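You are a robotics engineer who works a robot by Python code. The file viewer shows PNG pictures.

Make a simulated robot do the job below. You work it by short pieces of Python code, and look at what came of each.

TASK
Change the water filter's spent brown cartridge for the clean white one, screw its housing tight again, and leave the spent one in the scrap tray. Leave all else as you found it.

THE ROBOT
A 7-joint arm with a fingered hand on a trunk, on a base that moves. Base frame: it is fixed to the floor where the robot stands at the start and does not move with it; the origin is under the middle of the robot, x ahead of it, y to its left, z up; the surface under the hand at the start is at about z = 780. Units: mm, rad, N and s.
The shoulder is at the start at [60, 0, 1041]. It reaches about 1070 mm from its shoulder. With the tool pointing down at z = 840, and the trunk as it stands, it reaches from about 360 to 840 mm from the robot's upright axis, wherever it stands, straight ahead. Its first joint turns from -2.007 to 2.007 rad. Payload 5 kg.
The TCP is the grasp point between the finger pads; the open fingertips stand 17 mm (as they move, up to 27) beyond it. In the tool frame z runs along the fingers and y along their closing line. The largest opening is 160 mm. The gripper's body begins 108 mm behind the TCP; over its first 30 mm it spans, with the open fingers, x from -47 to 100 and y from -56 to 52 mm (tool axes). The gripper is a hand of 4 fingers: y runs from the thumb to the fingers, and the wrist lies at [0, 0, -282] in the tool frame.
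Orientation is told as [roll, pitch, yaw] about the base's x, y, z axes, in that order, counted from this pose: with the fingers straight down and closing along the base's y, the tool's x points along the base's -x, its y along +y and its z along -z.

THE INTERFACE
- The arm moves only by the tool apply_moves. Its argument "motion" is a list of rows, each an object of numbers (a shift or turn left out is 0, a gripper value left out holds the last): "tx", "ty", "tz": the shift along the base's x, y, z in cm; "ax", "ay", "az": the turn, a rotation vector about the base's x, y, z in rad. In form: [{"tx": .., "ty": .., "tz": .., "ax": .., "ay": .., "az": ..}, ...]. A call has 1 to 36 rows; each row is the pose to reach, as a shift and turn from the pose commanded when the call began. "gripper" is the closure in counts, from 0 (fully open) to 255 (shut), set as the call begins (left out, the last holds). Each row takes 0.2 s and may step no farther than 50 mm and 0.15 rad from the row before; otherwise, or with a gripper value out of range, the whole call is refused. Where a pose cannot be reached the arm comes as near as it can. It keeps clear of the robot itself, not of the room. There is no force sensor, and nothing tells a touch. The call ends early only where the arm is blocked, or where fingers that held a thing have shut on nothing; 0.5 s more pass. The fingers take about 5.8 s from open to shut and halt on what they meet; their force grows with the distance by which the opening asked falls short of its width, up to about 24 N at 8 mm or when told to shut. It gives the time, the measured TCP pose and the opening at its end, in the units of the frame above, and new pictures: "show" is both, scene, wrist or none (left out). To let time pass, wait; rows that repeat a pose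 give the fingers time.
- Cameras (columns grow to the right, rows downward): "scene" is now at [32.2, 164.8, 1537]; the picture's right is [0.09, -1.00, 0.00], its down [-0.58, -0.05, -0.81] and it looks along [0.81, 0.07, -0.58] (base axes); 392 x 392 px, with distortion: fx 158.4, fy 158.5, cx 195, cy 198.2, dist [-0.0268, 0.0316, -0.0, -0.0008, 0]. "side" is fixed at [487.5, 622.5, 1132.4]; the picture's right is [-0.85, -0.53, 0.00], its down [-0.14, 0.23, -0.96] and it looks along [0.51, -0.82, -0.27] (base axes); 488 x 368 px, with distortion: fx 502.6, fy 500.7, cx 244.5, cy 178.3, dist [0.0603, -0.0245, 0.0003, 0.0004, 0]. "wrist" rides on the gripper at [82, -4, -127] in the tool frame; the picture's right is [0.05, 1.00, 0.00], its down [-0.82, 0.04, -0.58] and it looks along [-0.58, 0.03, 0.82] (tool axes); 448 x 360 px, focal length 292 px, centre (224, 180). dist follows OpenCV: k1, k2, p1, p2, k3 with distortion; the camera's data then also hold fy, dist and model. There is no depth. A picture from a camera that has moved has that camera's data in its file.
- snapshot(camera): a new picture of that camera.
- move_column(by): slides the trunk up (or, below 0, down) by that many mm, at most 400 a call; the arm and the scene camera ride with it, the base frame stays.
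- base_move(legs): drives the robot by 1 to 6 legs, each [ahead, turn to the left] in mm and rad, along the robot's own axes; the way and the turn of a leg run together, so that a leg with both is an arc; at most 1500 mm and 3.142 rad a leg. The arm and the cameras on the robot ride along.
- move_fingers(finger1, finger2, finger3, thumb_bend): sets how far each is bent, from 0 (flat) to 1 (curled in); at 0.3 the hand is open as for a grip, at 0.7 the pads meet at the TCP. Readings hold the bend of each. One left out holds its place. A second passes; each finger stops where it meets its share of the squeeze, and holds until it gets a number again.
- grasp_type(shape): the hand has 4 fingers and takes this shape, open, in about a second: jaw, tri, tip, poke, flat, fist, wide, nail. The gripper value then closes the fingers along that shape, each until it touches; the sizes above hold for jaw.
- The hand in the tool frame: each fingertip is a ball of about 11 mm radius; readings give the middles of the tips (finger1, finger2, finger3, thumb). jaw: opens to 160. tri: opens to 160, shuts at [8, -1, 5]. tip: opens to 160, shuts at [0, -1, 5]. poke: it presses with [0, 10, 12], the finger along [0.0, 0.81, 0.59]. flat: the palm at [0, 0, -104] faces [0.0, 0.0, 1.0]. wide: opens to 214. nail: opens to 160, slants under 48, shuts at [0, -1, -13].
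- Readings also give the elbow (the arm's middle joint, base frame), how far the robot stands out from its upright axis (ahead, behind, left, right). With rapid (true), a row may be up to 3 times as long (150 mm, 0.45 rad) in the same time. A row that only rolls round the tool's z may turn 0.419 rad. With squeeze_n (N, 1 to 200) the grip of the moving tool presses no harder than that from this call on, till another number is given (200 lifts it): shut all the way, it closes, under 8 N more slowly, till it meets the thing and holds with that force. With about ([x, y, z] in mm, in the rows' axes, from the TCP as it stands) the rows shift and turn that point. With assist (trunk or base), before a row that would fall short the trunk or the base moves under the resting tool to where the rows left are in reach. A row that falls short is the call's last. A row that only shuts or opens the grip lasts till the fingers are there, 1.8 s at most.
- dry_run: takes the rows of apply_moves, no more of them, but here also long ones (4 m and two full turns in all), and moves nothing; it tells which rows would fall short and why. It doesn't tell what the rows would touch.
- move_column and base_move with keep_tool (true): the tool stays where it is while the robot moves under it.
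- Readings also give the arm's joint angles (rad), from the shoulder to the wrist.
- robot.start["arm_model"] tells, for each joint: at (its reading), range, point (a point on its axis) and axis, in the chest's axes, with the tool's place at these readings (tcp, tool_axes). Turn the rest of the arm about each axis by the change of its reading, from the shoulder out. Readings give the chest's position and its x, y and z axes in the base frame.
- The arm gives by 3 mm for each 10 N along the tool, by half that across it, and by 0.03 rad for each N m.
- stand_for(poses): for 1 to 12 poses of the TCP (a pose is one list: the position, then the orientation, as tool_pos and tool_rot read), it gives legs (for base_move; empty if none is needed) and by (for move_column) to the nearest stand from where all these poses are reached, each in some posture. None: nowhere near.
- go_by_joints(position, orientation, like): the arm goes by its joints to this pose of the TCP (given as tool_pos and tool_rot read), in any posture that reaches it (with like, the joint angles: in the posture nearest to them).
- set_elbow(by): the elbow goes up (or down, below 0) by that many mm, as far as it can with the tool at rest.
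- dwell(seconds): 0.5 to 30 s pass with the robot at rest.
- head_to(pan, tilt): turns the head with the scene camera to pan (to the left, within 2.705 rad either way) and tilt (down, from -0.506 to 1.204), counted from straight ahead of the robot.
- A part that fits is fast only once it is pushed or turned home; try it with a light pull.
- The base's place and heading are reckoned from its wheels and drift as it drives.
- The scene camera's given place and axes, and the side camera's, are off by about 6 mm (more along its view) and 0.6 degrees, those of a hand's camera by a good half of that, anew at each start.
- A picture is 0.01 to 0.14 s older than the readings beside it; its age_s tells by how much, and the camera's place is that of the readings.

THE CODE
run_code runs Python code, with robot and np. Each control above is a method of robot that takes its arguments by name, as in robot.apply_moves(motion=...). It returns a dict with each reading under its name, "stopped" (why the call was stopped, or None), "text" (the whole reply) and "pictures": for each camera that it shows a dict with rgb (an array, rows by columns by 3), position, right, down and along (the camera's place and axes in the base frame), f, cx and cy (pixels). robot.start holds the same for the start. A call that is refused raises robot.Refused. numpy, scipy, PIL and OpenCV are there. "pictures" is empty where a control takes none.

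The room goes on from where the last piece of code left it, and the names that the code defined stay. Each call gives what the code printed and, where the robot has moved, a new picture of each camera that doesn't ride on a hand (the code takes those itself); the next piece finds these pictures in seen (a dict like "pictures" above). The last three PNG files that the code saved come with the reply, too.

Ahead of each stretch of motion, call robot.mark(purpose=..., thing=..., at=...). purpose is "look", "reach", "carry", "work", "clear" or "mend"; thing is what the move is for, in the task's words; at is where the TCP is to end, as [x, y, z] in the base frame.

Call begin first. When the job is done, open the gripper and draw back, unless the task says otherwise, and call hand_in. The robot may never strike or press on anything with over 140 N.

Request:
begin()

```text
The code runs in /workdir/runs/start0.
time: 0.0
tool_pos: [536.4, -96.1, 1035.8]
tool_rot: [-0.001, 0.0, 0.0]
finger_gap: 160.1
shape: jaw
bend: [0.3, 0.3, 0.3, 0.3]
fingertips: [[29.7, 90.5, 7.1], [0.5, 90.0, 7.3], [-30.1, 89.6, 6.3], [-0.4, -91.6, 4.0]]
joint angles: [0.243, 0.168, 0.045, 1.756, -0.424, 1.445, -2.18]
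elbow: [162.7, -24.3, 1419.4]
trunk travel left (down, up): [-650.0, 340.0]
robot x, y, heading: [-1.6, -3.6, 0.003]
stands out: [601.0, 302.0, 345.0, 345.0]
chest position: [0.7, 0.1, 1041.1]
chest axes: [[1.0, 0.0, 0.0], [0.0, 1.0, 0.0], [0.0, 0.0, 1.0]]
head pan, tilt: [0.089, 0.623]
at 0 s; pictures: scene, side
```

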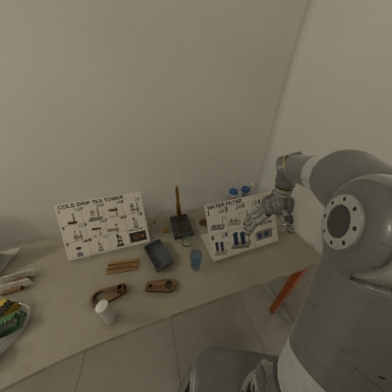

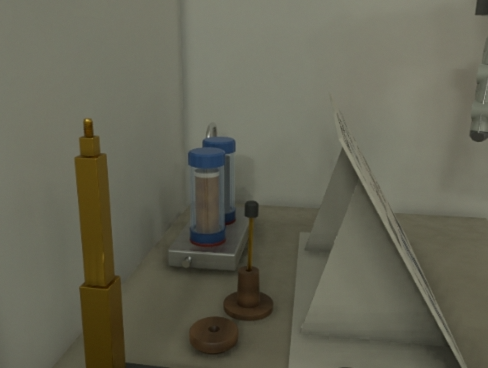

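```python
from PIL import Image
import json
print(robot.start.keys())
for k,v in robot.start.items():
    if k not in ('pictures','text'): print(k,v)
def save(p,name,scale=3,box=None):
    im=Image.fromarray(np.asarray(p['rgb']).astype(np.uint8))
    if box: im=im.crop(box)
    im=im.resize((int(im.width*scale),int(im.height*scale)),Image.LANCZOS)
    im.save(name)
P=robot.start['pictures']
print(P.keys())
for c in P:
    print(c,{k:v for k,v in P[c].items() if k!='rgb'})
save(P['scene'],'scene.png',3)
save(P['side'],'side.png',2.5)
w=robot.snapshot(camera='wrist')
print(w['text'])
save(w['pictures']['wrist'],'wrist.png',2.5)
```

```text
dict_keys(['stopped', 'text', 'time', 'tool_pos', 'tool_rot', 'finger_gap', 'shape', 'bend', 'fingertips', 'joint angles', 'elbow', 'trunk travel left (down, up)', 'robot x, y, heading', 'stands out', 'chest position', 'chest axes', 'head pan, tilt', 'pictures', 'arm_model'])
stopped None
time 0.0
tool_pos [536.4, -96.1, 1035.8]
tool_rot [-0.001, 0.0, 0.0]
finger_gap 160.1
shape jaw
bend [0.3, 0.3, 0.3, 0.3]
fingertips [[29.7, 90.5, 7.1], [0.5, 90.0, 7.3], [-30.1, 89.6, 6.3], [-0.4, -91.6, 4.0]]
joint angles [0.243, 0.168, 0.045, 1.756, -0.424, 1.445, -2.18]
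elbow [162.7, -24.3, 1419.4]
trunk travel left (down, up) [-650.0, 340.0]
robot x, y, heading [-1.6, -3.6, 0.003]
stands out [601.0, 302.0, 345.0, 345.0]
chest position [0.7, 0.1, 1041.1]
chest axes [[1.0, 0.0, 0.0], [0.0, 1.0, 0.0], [0.0, 0.0, 1.0]]
head pan, tilt [0.089, 0.623]
arm_model {'at': [0.24243, 0.1672, 0.04608, 1.7551, -0.42342, 1.44496, -2.18027], 'range': [[-1.95477, 1.95477], [-0.31416, 2.70526], [-2.56563, 2.56563], [0.03491, 2.56563], [-2.86234, 2.86234], [-2.86234, 2.86234], [-3.00197, 3.00197]], 'point': [[60.0, 0.0, -99.9], [59.9, 0.0, 0.1], [78.7, -4.7, 114.5], [160.7, -23.1, 375.0], [289.9, -48.8, 368.8], [536.1, -97.2, 276.8], [536.2, -97.2, 206.8]], 'axis': [[0.0, 0.0, -1.0], [0.2401, 0.9708, 0.0], [0.1615, -0.04, 0.9861], [0.1957, 0.9806, 0.0077], [0.9213, -0.1812, -0.3441], [0.4957, 0.71, -0.5001], [0.0002, -0.0001, -1.0]], 'slides': [False, False, False, False, False, False, False], 'tcp': [536.2, -97.3, -4.9], 'tool_axes': [[-1.0, 0.0, -0.0002], [0.0, 1.0, -0.0001], [0.0002, -0.0001, -1.0]]}
dict_keys(['scene', 'wrist', 'side'])
scene {'position': array([  32.2,  164.8, 1537. ]), 'right': array([ 0.0882, -0.9961,  0.    ]), 'down': array([-0.5815, -0.0515, -0.8119]), 'along': array([ 0.8087,  0.0716, -0.5838]), 'f': 158.4, 'cx': 195.0, 'cy': 198.2, 'fy': 158.5, 'dist': array([-0.0268,  0.0316, -0.    , -0.0008,  0.    ]), 'model': 'radial', 'age_s': 0.079}
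wrist {'position': array([ 454.2, -101.7, 1164.4]), 'right': array([-5.030e-02,  9.988e-01,  1.000e-04]), 'down': array([0.816 , 0.0411, 0.5765]), 'along': array([ 0.5759,  0.029 , -0.817 ]), 'f': 292.5, 'cx': 224.0, 'cy': 180.0, 'age_s': 0.105}
side {'position': array([ 487.5,  622.5, 1132.4]), 'right': array([-0.8484, -0.5294,  0.    ]), 'down': array([-0.1423,  0.228 , -0.9632]), 'along': array([ 0.5099, -0.8172, -0.2688]), 'f': 502.6, 'cx': 244.5, 'cy': 178.3, 'fy': 500.7, 'dist': array([ 0.0603, -0.0245,  0.0003,  0.0004,  0.    ]), 'model': 'radial', 'age_s': 0.108}
taken
at 0 s; pictures: scene.png, side.png, wrist.png
```

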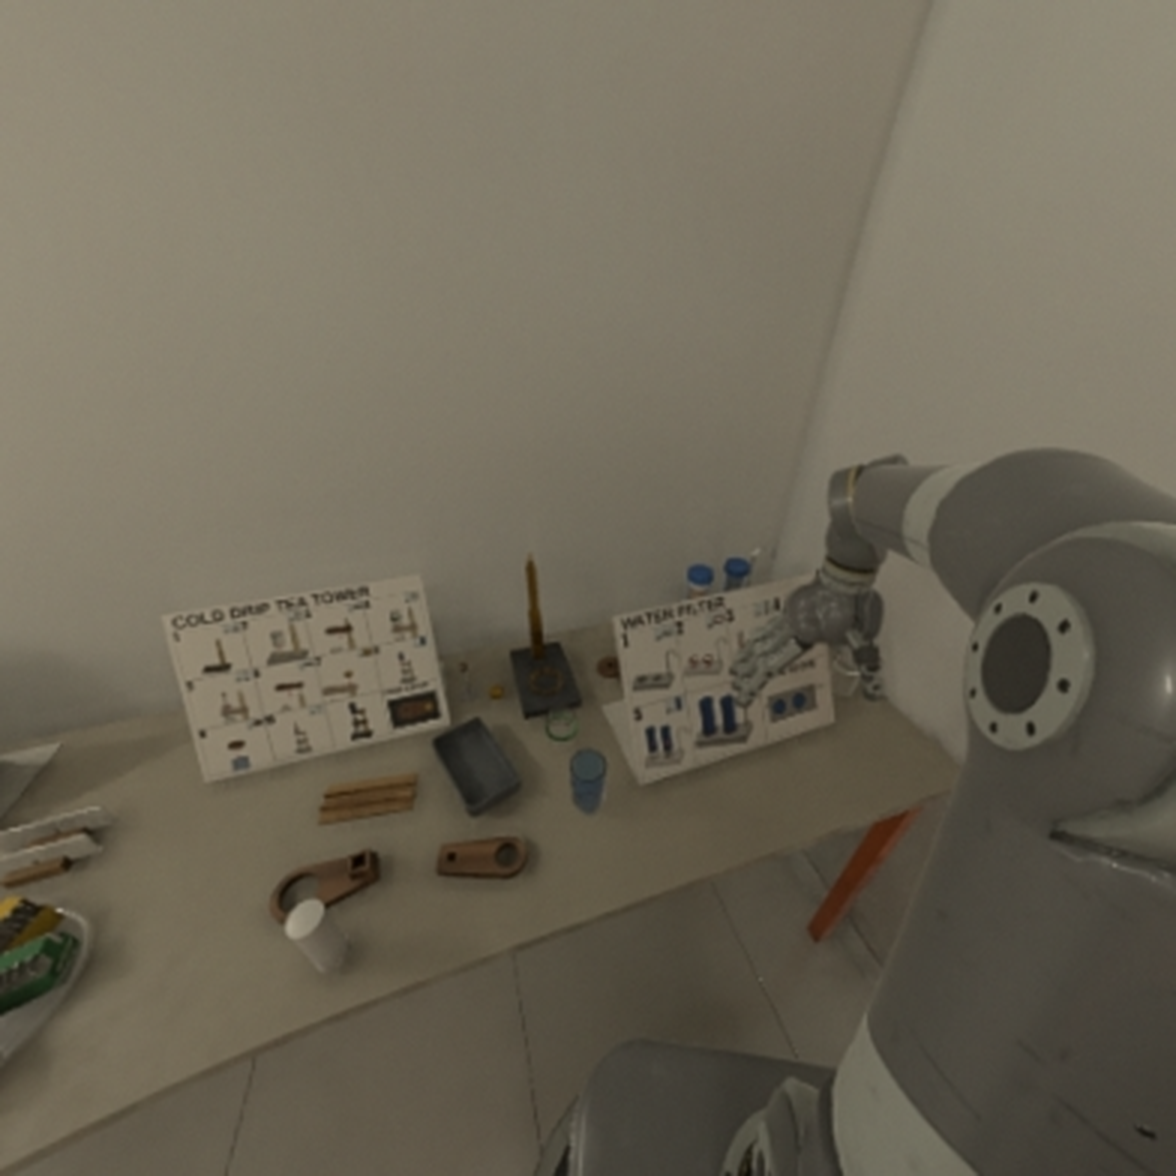

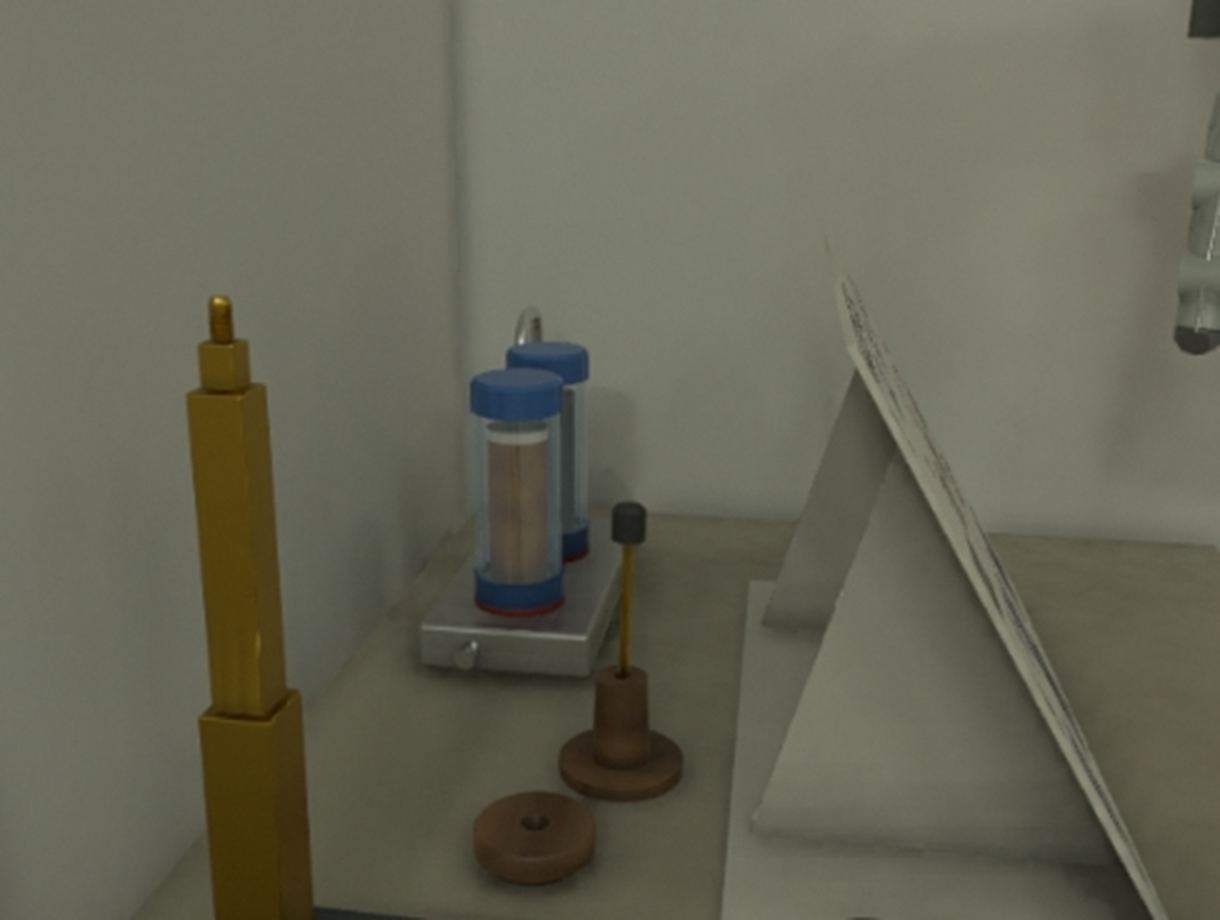

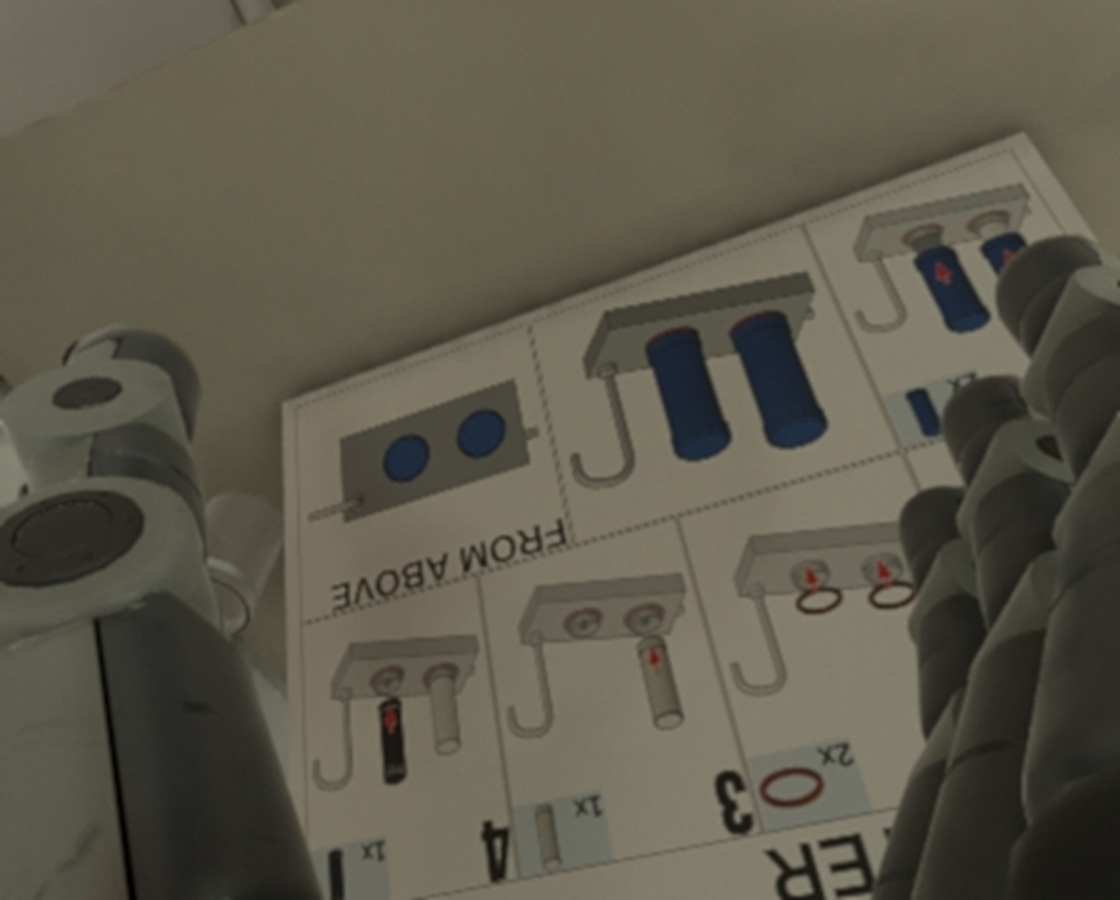

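```python
import cv2
def avg(cam,n=6):
    ps=[robot.snapshot(camera=cam)['pictures'][cam] for i in range(n)]
    p=dict(ps[-1]); p['rgb']=np.mean([q['rgb'].astype(float) for q in ps],0)
    return p
def K(p): return np.array([[p['f'],0,p['cx']],[0,p.get('fy',p['f']),p['cy']],[0,0,1.]])
def D(p): return np.array(p.get('dist',np.zeros(5)),float)
def Rm(p): return np.array([p['right'],p['down'],p['along']],float)
def ray(p,u,v):
    x=cv2.undistortPointsIter(np.array([[[u,v]]],float),K(p),D(p),None,None,(3,100,1e-9))[0,0]
    d=Rm(p).T@np.array([x[0],x[1],1.]); return np.array(p['position'],float),d/np.linalg.norm(d)
def onz(p,u,v,z):
    o,d=ray(p,u,v); return o+d*(z-o[2])/d[2]
def proj(p,X):
    X=np.atleast_2d(np.array(X,float)); Y=(X-p['position'])@Rm(p).T
    return cv2.projectPoints(Y,np.zeros(3),np.zeros(3),K(p),D(p))[0][:,0]
def tri(*obs):
    A=np.zeros((3,3));b=np.zeros(3);rs=[]
    for p,u,v in obs:
        o,d=ray(p,u,v);M=np.eye(3)-np.outer(d,d);A+=M;b+=M@o;rs.append((o,M))
    X=np.linalg.solve(A,b); return X,[round(float(np.linalg.norm(M@(X-o))),1) for o,M in rs]
def save(p,name,scale=3,box=None,gain=1.0,rot=0,grid=0):
    a=np.clip(np.asarray(p['rgb'],float)*gain,0,255).astype(np.uint8)
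    im=Image.fromarray(a)
    if box is None: box=(0,0,im.width,im.height)
    im=im.crop(box)
    im=im.resize((int(im.width*scale),int(im.height*scale)),Image.BICUBIC)
    if grid:
        from PIL import ImageDraw
        d=ImageDraw.Draw(im)
        for u in range((box[0]//grid+1)*grid,box[2],grid):
            x=(u-box[0]+.5)*scale; d.line([(x,0),(x,8)],fill='yellow'); d.text((x+2,8),str(u),fill='yellow')
            for v in range((box[1]//grid+1)*grid,box[3],grid):
                y=(v-box[1]+.5)*scale; d.ellipse([x-1,y-1,x+1,y+1],fill='yellow')
        for v in range((box[1]//grid+1)*grid,box[3],grid):
            y=(v-box[1]+.5)*scale; d.line([(0,y),(8,y)],fill='yellow'); d.text((10,y-4),str(v),fill='yellow')
    if rot: im=im.rotate(rot,expand=True)
    im.save(name)
np.set_printoptions(precision=3,suppress=True)
S0=avg('scene',10); D0=avg('side',10); W0=avg('wrist',6)
save(S0,'a.png',9,(80,230,210,335),1.5,grid=10)
save(S0,'b.png',9,(165,170,305,275),1.5,grid=10)
save(D0,'c.png',6,(150,110,290,285),1.5,grid=10)
```

```text
at 0 s; pictures: a.png, b.png, c.png
```

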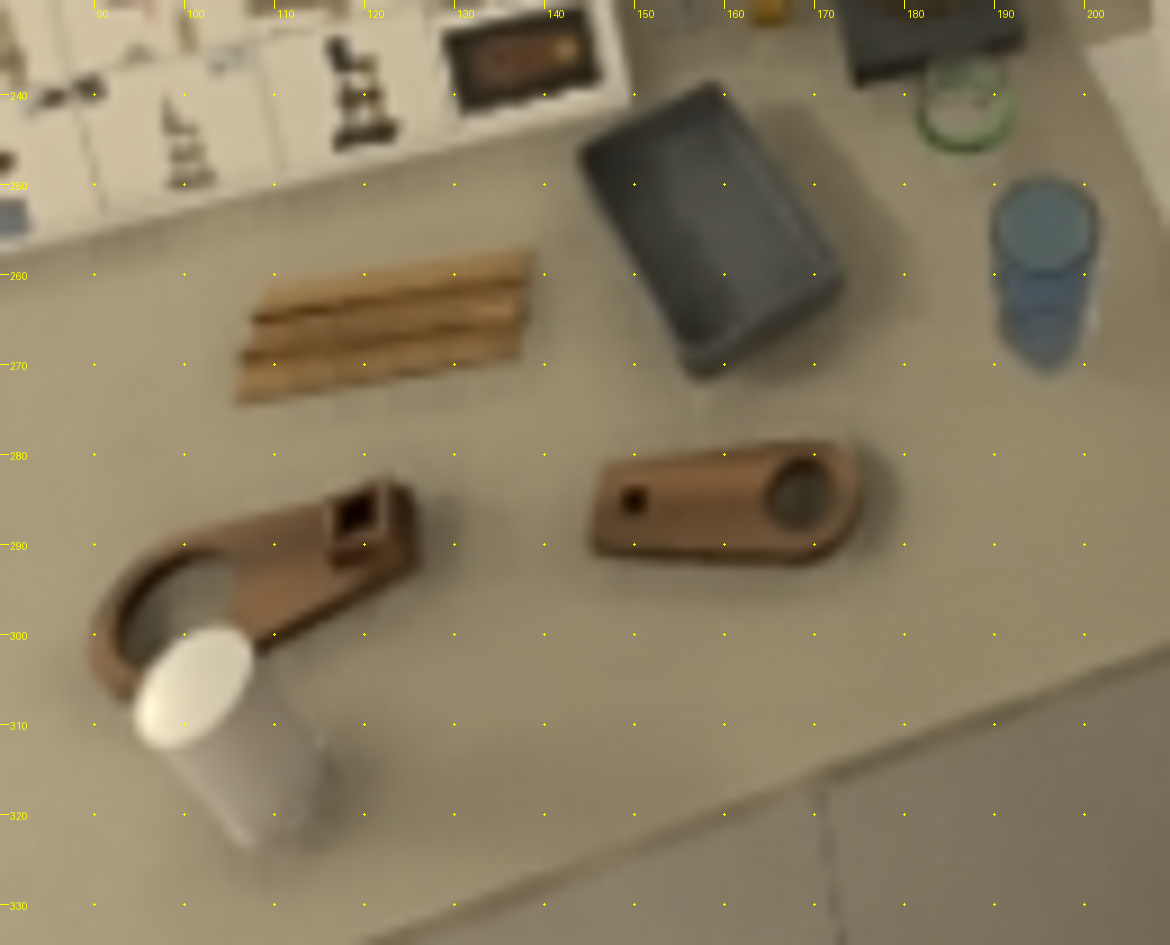

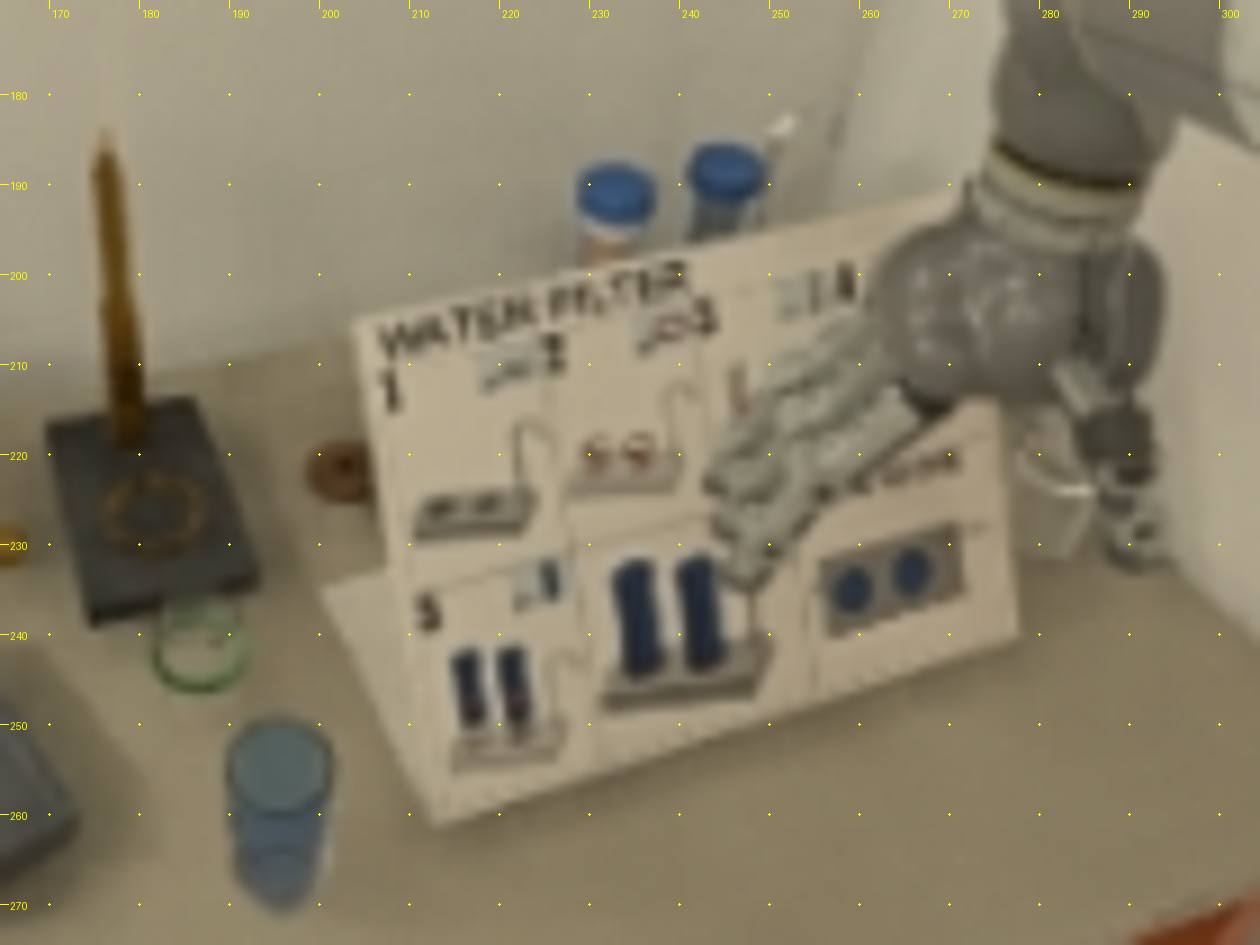

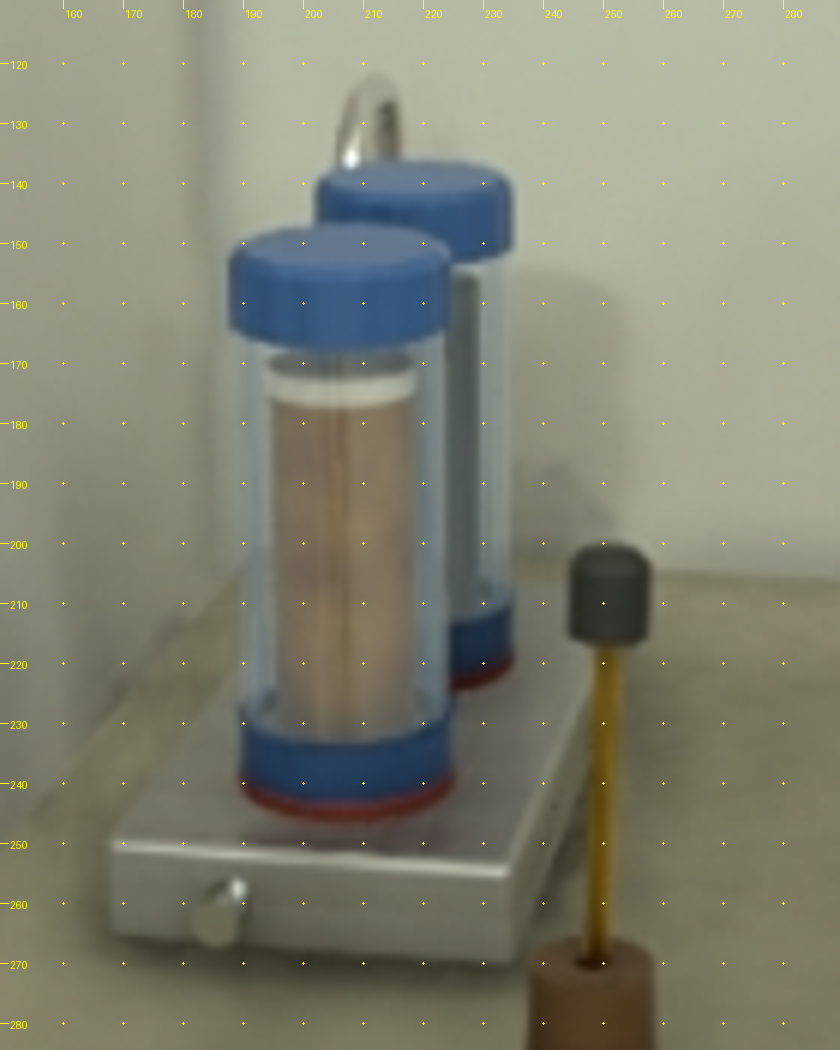

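```python
print('cap1',tri((S0,232.8,190.0),(D0,206,150.5)))
print('cap2',tri((S0,245.3,187.7),(D0,218.5,139)))
print('pole top',tri((S0,176.2,184),(D0,88,118)))
print('lid',tri((S0,203,221),(D0,214,328.5)))
print('board TL',tri((S0,203.5,204.7),(D0,339,139)))
for n,(u,v) in dict(bBL=(212.5,261.5),bBR=(277.7,240),foot=(200.3,235),white=(110,318),cup=(195.5,266),tr1=(157,271.5),tr2=(173,261),tr3=(158,239),tr4=(144,247),edge1=(125,333),edge2=(208,302),edge3=(317,262),glass=(281,228),back1=(203,207),back2=(20,247),stick1=(106,274),stick2=(138.5,257.5)).items():
    print(n,onz(S0,u,v,780))
for z in (840,860,880,900): print(z,onz(S0,101,305.8,z))
for n,(u,v) in dict(baseL=(168.5,265),baseR=(234.5,270),corner=(190,203),backedge=(55,367),far=(487,218),foot=(300,232)).items():
    print(n,onz(D0,u,v,780))
print('bBL',onz(W0,1022/2.5,131/2.5,780),'bBR',onz(W0,282/2.5,403/2.5,780))
save(W0,'a.png',5,(0,100,160,300),1.8,grid=20)
save(S0,'b.png',8,(0,230,130,370),1.5,grid=10)
save(S0,'c.png',10,(130,195,215,280),1.5,grid=10)
```

```text
cap1 (array([953.627, -10.377, 958.468]), [1.7, 1.7])
cap2 (array([ 991.844, -100.25 ,  958.163]), [1.7, 1.7])
pole top (array([ 811.38 ,  343.068, 1069.123]), [0.4, 0.4])
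lid (array([808.519, 179.591, 789.801]), [1.1, 1.1])
board TL (array([ 661.466,  177.417, 1042.141]), [2.4, 2.4])
bBL [519.513 115.131 780.   ]
bBR [ 695.867 -276.285  780.   ]
foot [695.017 190.476 780.   ]
white [236.151 522.793 780.   ]
cup [486.249 202.291 780.   ]
tr1 [439.691 391.284 780.   ]
tr2 [504.122 323.292 780.   ]
tr3 [641.015 442.916 780.   ]
tr4 [576.853 507.074 780.   ]
edge1 [196.751 442.163 780.   ]
edge2 [325.205 134.411 780.   ]
edge3 [ 565.316 -432.669  780.   ]
glass [ 798.927 -330.674  780.   ]
back1 [972.135 186.967 780.   ]
back2 [ 522.706 1201.459  780.   ]
stick1 [405.105 637.863 780.   ]
stick2 [507.929 513.019 780.   ]
840 [254.309 549.913 840.   ]
860 [247.935 538.862 860.   ]
880 [241.562 527.812 880.   ]
900 [235.189 516.761 900.   ]
baseL [984.238  57.093 780.   ]
baseR [884.207  16.437 780.   ]
corner [1150.258 -211.607  780.   ]
backedge [921.99  321.119 780.   ]
far [ 584.598 -454.259  780.   ]
foot [ 867.564 -183.945  780.   ]
bBL [521.893 129.318 780.   ] bBR [ 698.396 -260.735  780.   ]
at 0 s; pictures: a.png, b.png, c.png
```

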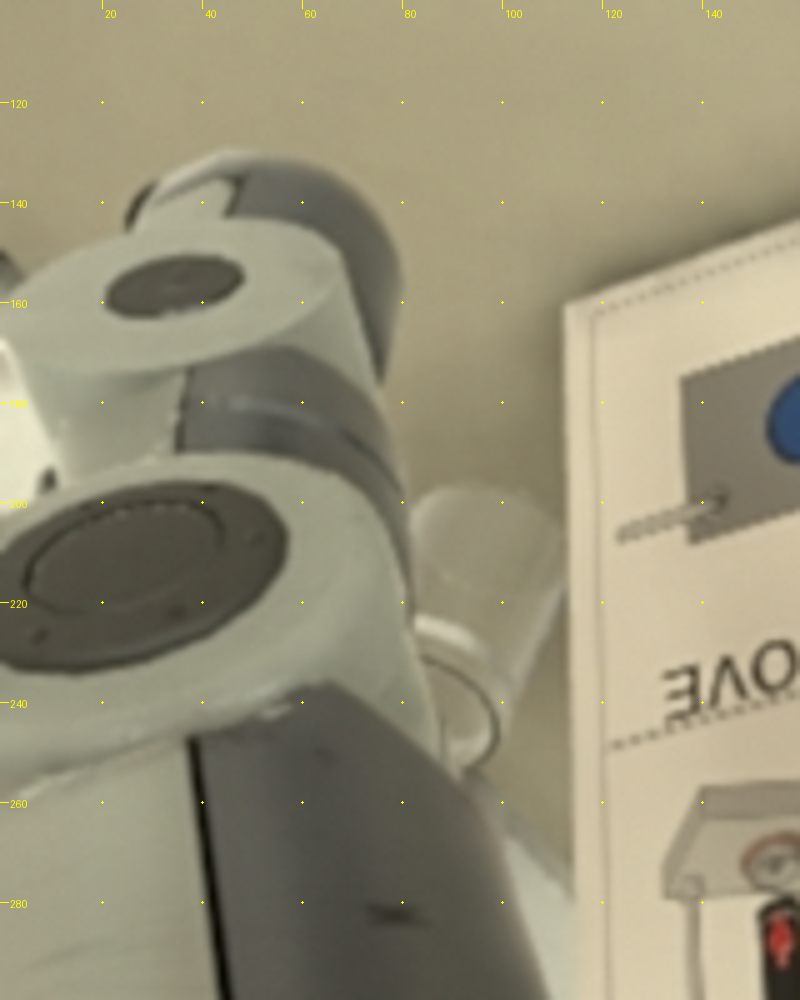

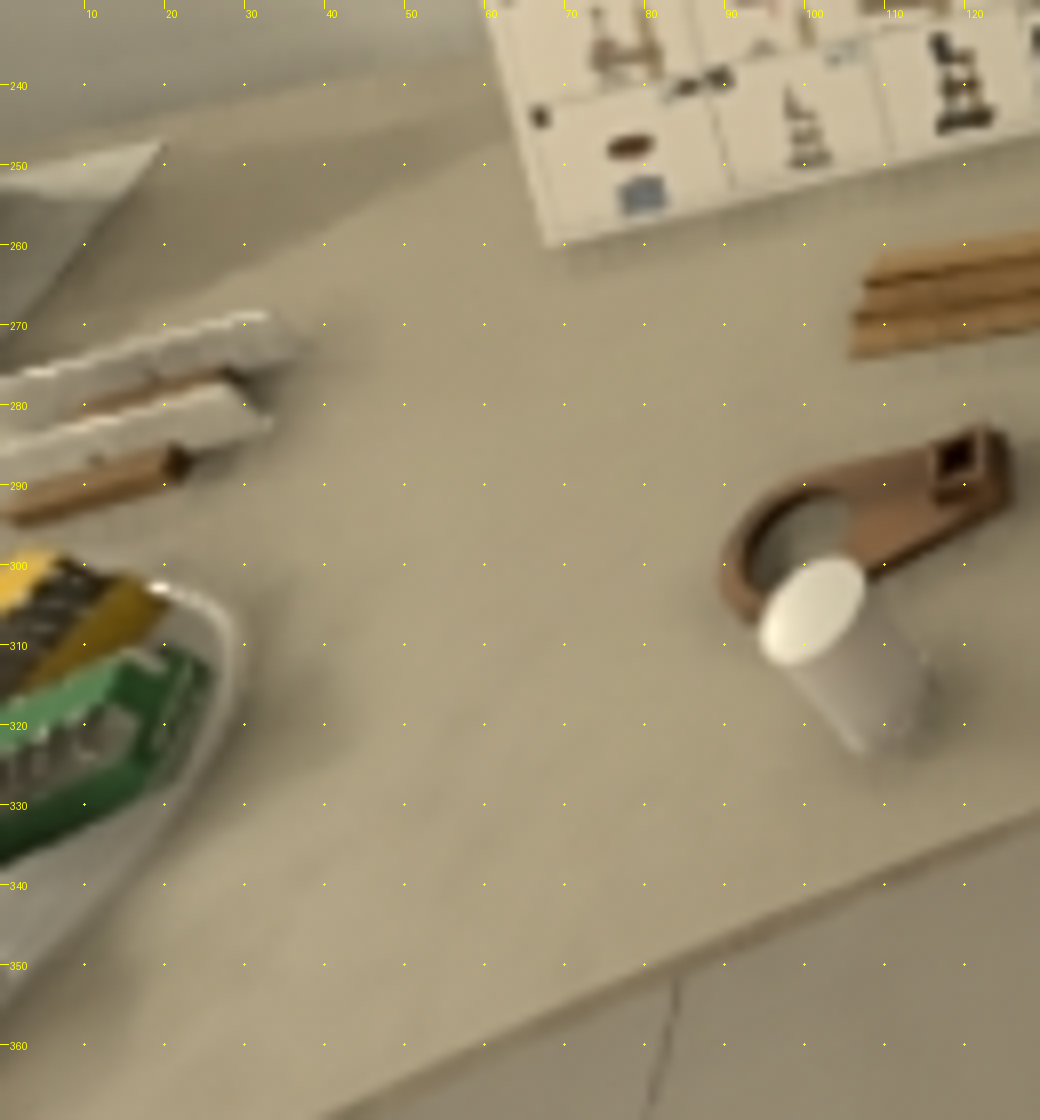

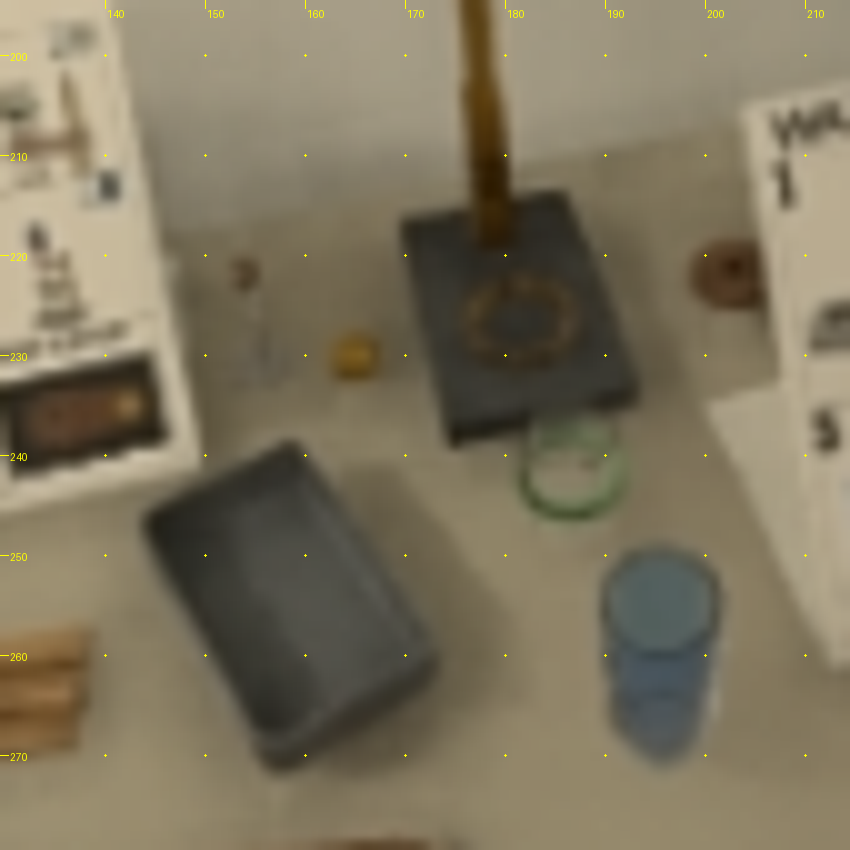

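```python
save(S0,'a.png',6,(160,250,340,392),1.7,grid=20)
for z in (0,150,250,350,450): print(z,onz(S0,210,347,z),onz(S0,277,356,z),onz(S0,195,365,z))
print('leg',onz(S0,272,313,0))
for z in (500,700,800,900): print(z,onz(S0,265,359,z),onz(S0,241,388,z))
poses=[[954,-10,940,0,0,0.4],[954,-10,1090,0,0,0.4],[954,-10,900,0,0,0.4],[237,522,870,0,0,1.0],[540,416,880,0,0,0.6]]
print(robot.stand_for(poses=poses))
print(robot.stand_for(poses=poses[:3]))
save(D0,'b.png',3,(0,0,300,368),1.6,grid=20)
save(S0,'c.png',4,(200,0,392,280),1.6,grid=20)
```

```text
0 [342.662  82.946   0.   ] [ 346.907 -378.916    0.   ] [248.989 183.045   0.   ]
150 [312.363  90.935 150.   ] [ 316.194 -325.853  150.   ] [227.832 181.264 150.   ]
250 [292.164  96.26  250.   ] [ 295.719 -290.478  250.   ] [213.728 180.077 250.   ]
350 [271.965 101.586 350.   ] [ 275.243 -255.103  350.   ] [199.623 178.89  350.   ]
450 [251.766 106.911 450.   ] [ 254.768 -219.728  450.   ] [185.518 177.703 450.   ]
leg [ 594.619 -427.189    0.   ]
500 [ 228.549 -143.724  500.   ] [137.492 -19.03  500.   ]
700 [190.68  -84.221 700.   ] [117.185  16.425 700.   ]
800 [171.746 -54.469 800.   ] [107.032  34.152 800.   ]
900 [152.812 -24.718 900.   ] [ 96.878  51.879 900.   ]
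{'stopped': None, 'text': 'legs: [[300.0, 0.0]]\nby: 100.0', 'legs': [[300.0, 0.0]], 'by': 100.0, 'pictures': {}}
{'stopped': None, 'text': 'legs: [[0.0, -0.197], [382.4, 0.0], [0.0, 0.197]]\nby: 0.0', 'legs': [[0.0, -0.197], [382.4, 0.0], [0.0, 0.197]], 'by': 0.0, 'pictures': {}}
at 0 s; pictures: scene, side, a.png, b.png, c.png
```

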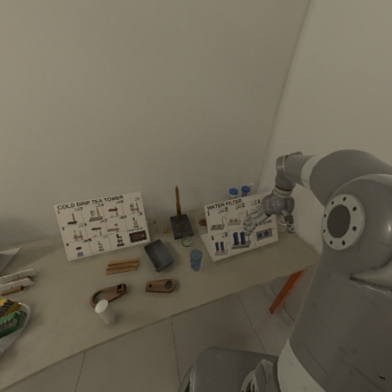

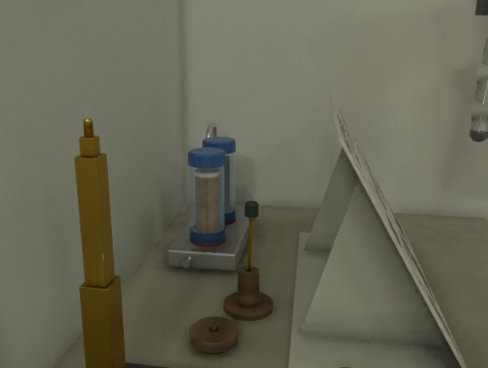

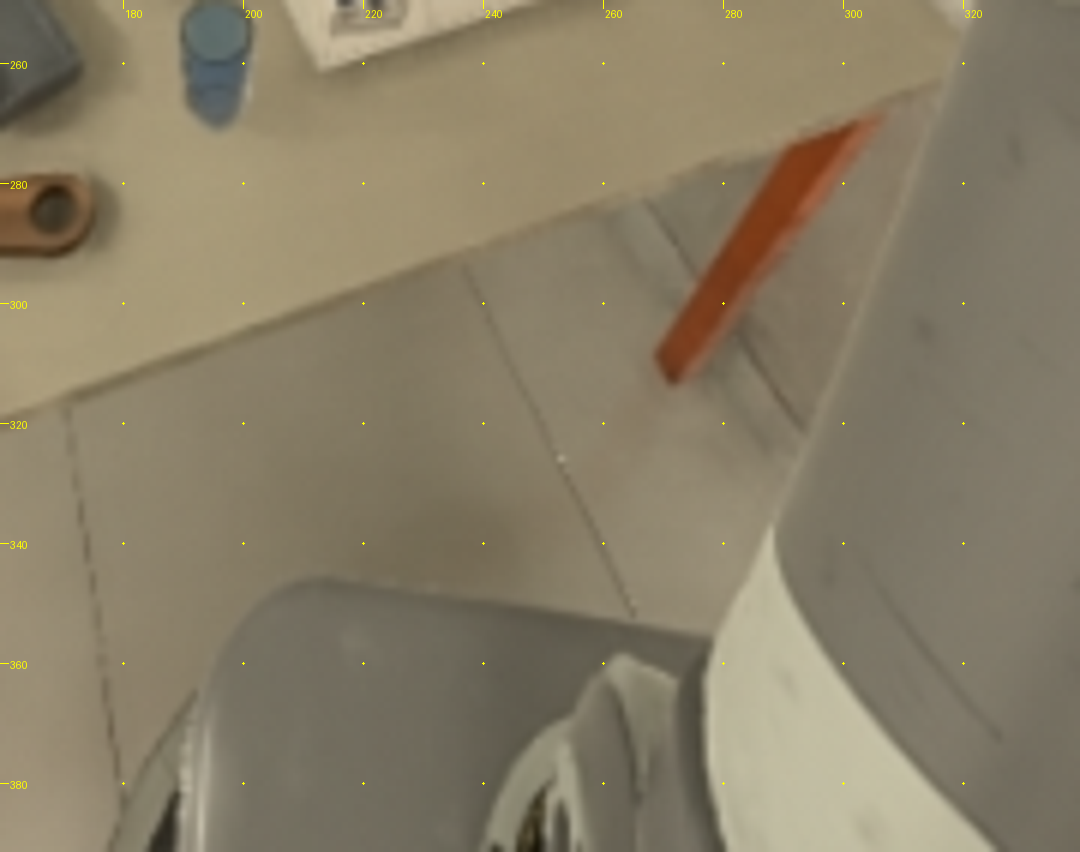

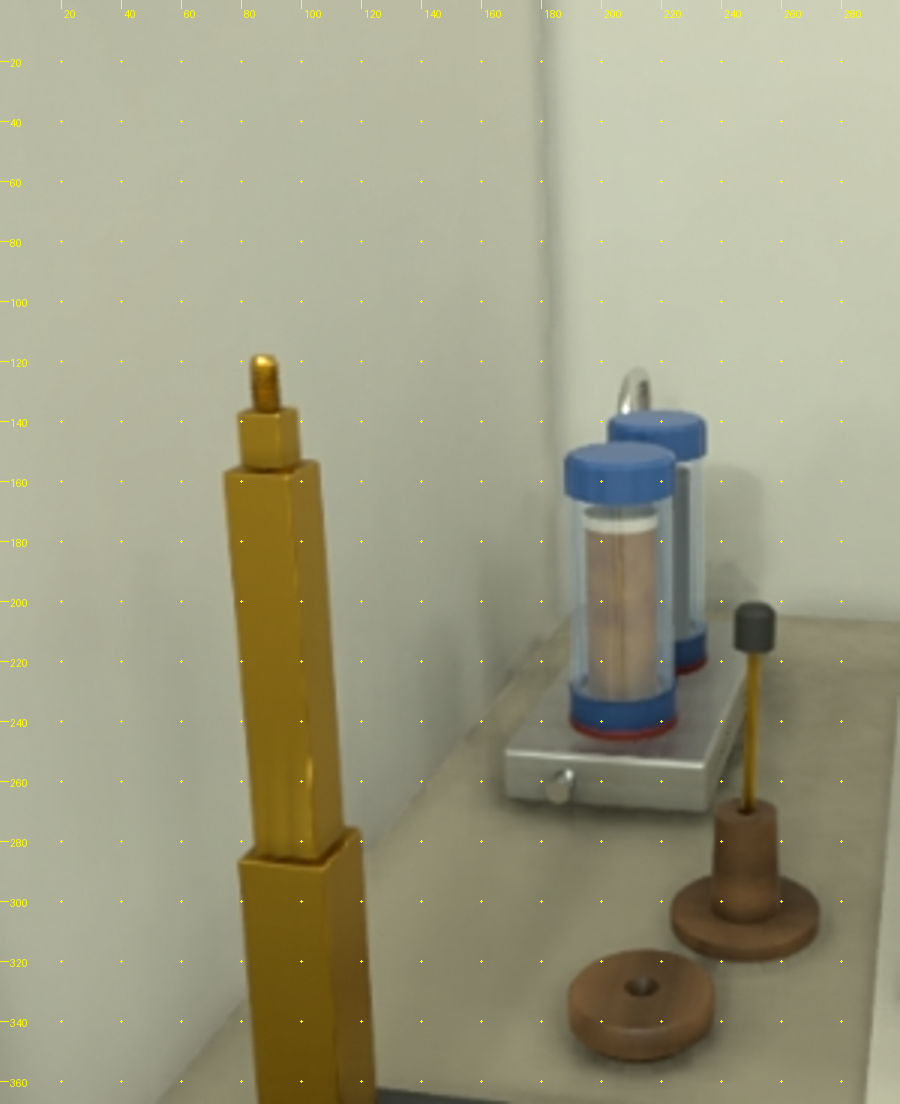

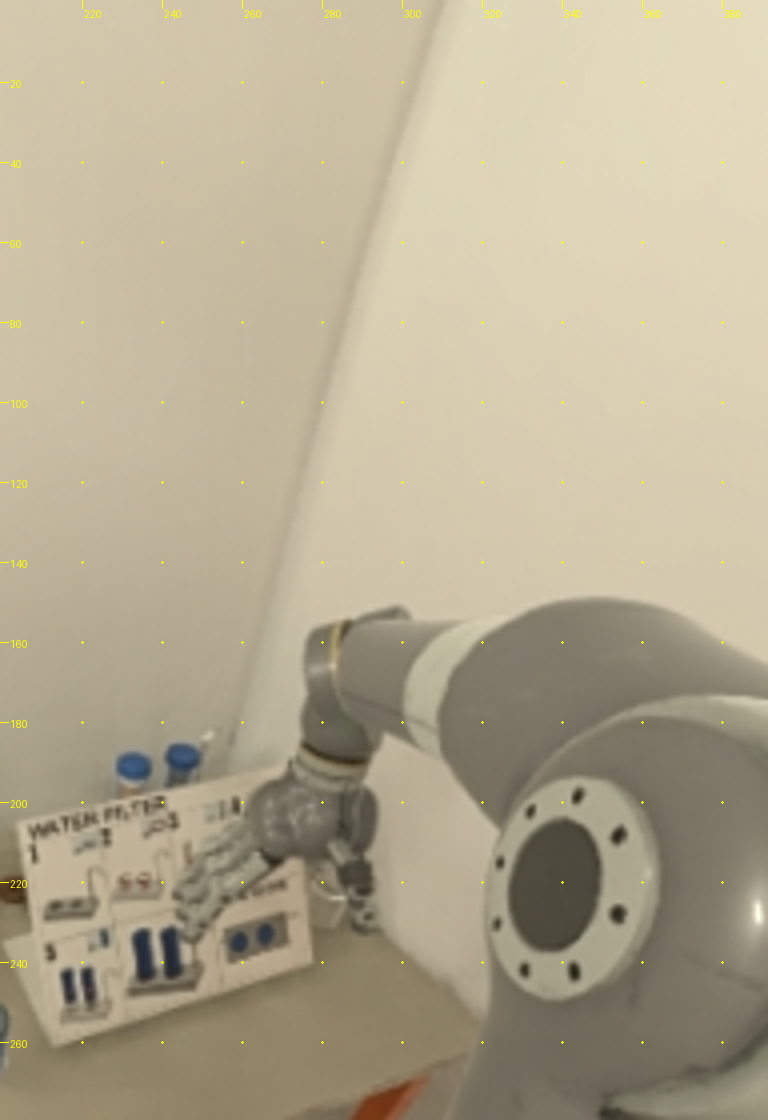

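```python
from scipy.spatial.transform import Rotation as Rot
from scipy.optimize import least_squares
def isect(o1,d1,o2,d2):
    s=np.linalg.solve(np.array([d1[:2],-d2[:2]]).T,o2[:2]-o1[:2]); return o1+s[0]*d1,o2+s[1]*d2
TH=0.40; Nn=np.array([np.cos(TH),np.sin(TH),0]); Tt=np.array([-np.sin(TH),np.cos(TH),0])
def nt(X): X=np.array(X,float); return np.array([X[:2]@Nn[:2],X[:2]@Tt[:2]])
for uv in [(299,40),(275,120),(263.5,160)]:
    a,b=isect(*ray(S0,*uv),*ray(D0,182,100)); print(a,b,nt(a))
for uv in [(55,367),(130,272),(160,235),(190,203)]: print(nt(onz(D0,*uv,780)))
print('h1',nt([953.6,-10.4]),'h2',nt([991.8,-100.2]))
AM=robot.start['arm_model']
def fk(q,allp=False):
    R=np.eye(3);t=np.zeros(3);pts=[]
    for i in range(7):
        p=np.array(AM['point'][i]);a=np.array(AM['axis'][i]);a=a/np.linalg.norm(a)
        pts.append(R@p+t)
        Ri=Rot.from_rotvec(a*(q[i]-AM['at'][i])).as_matrix()
        t=t+R@(p-Ri@p);R=R@Ri
    X=R@np.array(AM['tcp'])+t; RR=R@np.array(AM['tool_axes']).T
    return (X,RR,pts) if allp else (X,RR)
pts=np.array(AM['point'])
print([np.linalg.norm(pts[i+1]-pts[i]) for i in range(6)])
for q4 in (0.035,0.2,0.4,0.6,0.8,1.0,1.2):
    q=list(AM['at']);q[3]=q4
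    X,R,pp=fk(q,True);print(q4,np.linalg.norm(pp[5]-pp[1]))
print(robot.dry_run(motion=[dict(tx=25,ty=9,tz=-9,az=0.4)])['text'])
print(robot.dry_run(motion=[dict(tx=25,ty=9,tz=7,az=0.4)])['text'])
print(robot.dry_run(motion=[dict(tx=20,ty=9,tz=-9,az=-1.0)])['text'])
print(robot.dry_run(motion=[dict(tx=20,ty=9,tz=-9,az=2.0)])['text'])
```

```text
[1201.075 -258.654 1707.803] [1201.075 -258.654  999.751] [1005.539 -705.957]
[1196.033 -252.427 1352.896] [1196.033 -252.427 1000.688] [1003.319 -698.258]
[1189.399 -244.236 1083.64 ] [1189.399 -244.236 1001.921] [1000.399 -688.13 ]
[974.259 -63.269]
[ 980.386 -297.617]
[ 982.888 -451.644]
[ 977.054 -642.834]
h1 [ 874.274 -380.928] h2 [ 874.489 -478.515]
[np.float64(100.0000499999875), np.float64(116.02969447516442), np.float64(273.7203134588297), np.float64(131.87710187898426), np.float64(267.2470766912148), np.float64(70.00007142853498)]
0.035 781.2095866284626
0.2 783.9442067852011
0.4 780.1109016311555
0.6 768.4834754170082
0.8 749.1781282435576
1.0 722.3877936621808
1.2 688.38021616733
every row is in reach
fingertips at the last pose, as now bent (base frame): [[724.0, 64.0, 939.0], [751.0, 76.0, 939.0], [779.0, 87.0, 939.0], [822.0, -92.0, 942.0]]
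would fall short: row 1 (row 1: the arm is stretched; short by 23.0 mm and 0.035 rad; the last pose is in reach with the trunk moved by 50.0 mm; with assist the robot looks for a place from which the rows are in reach)
fingertips at the last pose, as now bent (base frame): [[724.0, 64.0, 1099.0], [751.0, 76.0, 1099.0], [779.0, 87.0, 1099.0], [822.0, -92.0, 1102.0]]
every row is in reach
fingertips at the last pose, as now bent (base frame): [[796.0, 67.0, 939.0], [812.0, 41.0, 939.0], [828.0, 16.0, 939.0], [659.0, -57.0, 942.0]]
would fall short: row 1 (row 1: joint 7 at its end (1 is at the shoulder); short by 72.0 mm and 0.611 rad; another posture of the arm reaches the last pose; with assist the robot looks for a place from which the rows are in reach)
fingertips at the last pose, as now bent (base frame): [[667.0, -72.0, 939.0], [654.0, -45.0, 939.0], [642.0, -17.0, 939.0], [820.0, 31.0, 942.0]]
at 0 s; pictures: scene, side
```

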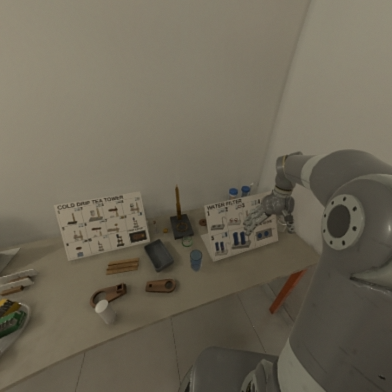

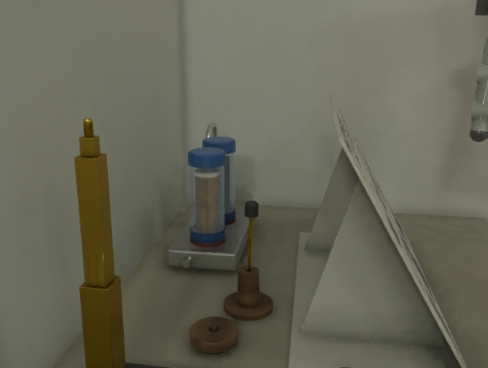

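```python
cur=np.array(robot.start['tool_pos'])
def dr(ps,off):
    rows=[dict(tx=(p[0]-off[0]-cur[0])/10,ty=(p[1]-off[1]-cur[1])/10,tz=(p[2]-off[2]-cur[2])/10,az=p[3]) for p in ps]
    return robot.dry_run(motion=rows)['text'].split('\n')[0]
for off in [(150,0,260),(165,0,260),(165,0,200)]:
    print(off)
    print(dr([(954,-10,1100,-1.9),(954,-10,945,-1.9),(954,-10,945,0.7),(954,-10,1120,0.4),(954,-10,900,0.4),(900,0,1190,0.4)],off))
    print(dr([(700,200,1190,0.4),(540,416,1100,0.6),(540,416,870,0.6),(540,416,1000,0.6),(237,522,1000,1.0),(237,522,860,1.0),(237,522,1190,1.0),(900,0,1190,0.4)],off))
print('plunger',onz(D0,248,303,788),nt(onz(D0,248,303,788)))
print('lid',nt([808.5,179.6]),'pole',nt([811,343]),'board',nt([661,177]),nt([698,-261]),nt([522,129]))
```

```text
(150, 0, 260)
every row is in reach
every row is in reach
(165, 0, 260)
every row is in reach
every row is in reach
(165, 0, 200)
every row is in reach
every row is in reach
plunger [805.424 104.106 788.   ] [ 782.385 -217.759]
lid [ 814.617 -149.422] pole [880.551   0.106] board [677.748 -94.378] [ 541.262 -512.211] [531.029 -84.46 ]
at 0 s; pictures: scene, side
```

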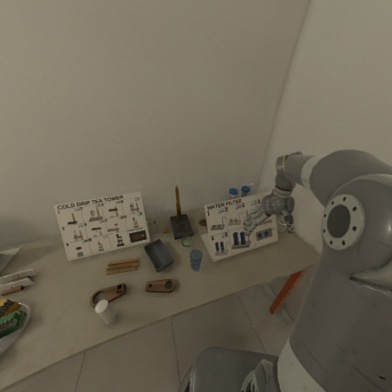

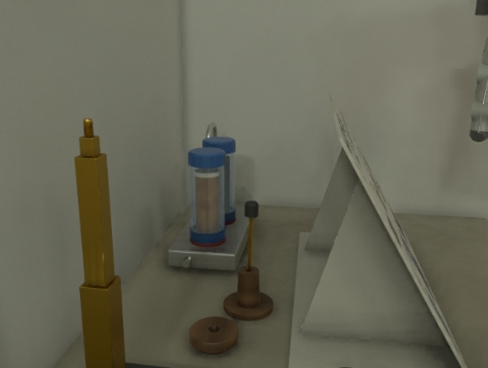

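```python
robot.mark(purpose='reach',thing='filter housing',at=[536,-96,1256])
r=robot.move_column(by=220); print(r['text'])
robot.mark(purpose='look',thing='table edge and water filter',at=[536,-96,1256])
r=robot.head_to(pan=0.089,tilt=1.15); print(r['text'])
S1=avg('scene',10); W1=avg('wrist',4)
save(S1,'a.png',3,None,1.5,grid=40)
save(W1,'b.png',2.5,None,1.5,grid=40)
```

```text
time: 3.1
tool_pos: [537.1, -97.9, 1254.9]
tool_rot: [-0.001, 0.0, 0.0]
finger_gap: 160.1
shape: jaw
bend: [0.3, 0.3, 0.3, 0.3]
fingertips: [[29.6, 89.5, 5.9], [0.0, 90.3, 6.1], [-29.8, 89.5, 5.9], [-0.4, -91.6, 4.0]]
joint angles: [0.243, 0.168, 0.047, 1.756, -0.422, 1.442, -2.178]
elbow: [160.3, -23.6, 1637.3]
trunk travel left (down, up): [-870.0, 120.0]
robot x, y, heading: [-1.6, -3.6, 0.003]
stands out: [601.0, 302.0, 345.0, 345.0]
chest position: [-0.0, -0.1, 1261.7]
chest axes: [[1.0, 0.0, -0.0001], [0.0, 1.0, 0.0], [0.0001, 0.0, 1.0]]
head pan, tilt: [0.089, 0.623]
time: 4.4
tool_pos: [537.1, -98.1, 1255.6]
tool_rot: [-0.001, 0.0, 0.0]
finger_gap: 160.1
shape: jaw
bend: [0.3, 0.3, 0.3, 0.3]
fingertips: [[29.6, 89.5, 5.9], [0.0, 90.3, 6.1], [-29.8, 89.5, 5.9], [-0.4, -91.6, 4.0]]
joint angles: [0.243, 0.168, 0.047, 1.756, -0.424, 1.443, -2.18]
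elbow: [160.3, -23.6, 1637.3]
trunk travel left (down, up): [-870.0, 120.0]
robot x, y, heading: [-1.6, -3.6, 0.003]
stands out: [601.0, 302.0, 345.0, 345.0]
chest position: [-0.0, -0.1, 1261.7]
chest axes: [[1.0, 0.0, 0.0], [0.0, 1.0, 0.0], [0.0, 0.0, 1.0]]
head pan, tilt: [0.089, 1.148]
at 4 s; pictures: scene, side, a.png, b.png
```

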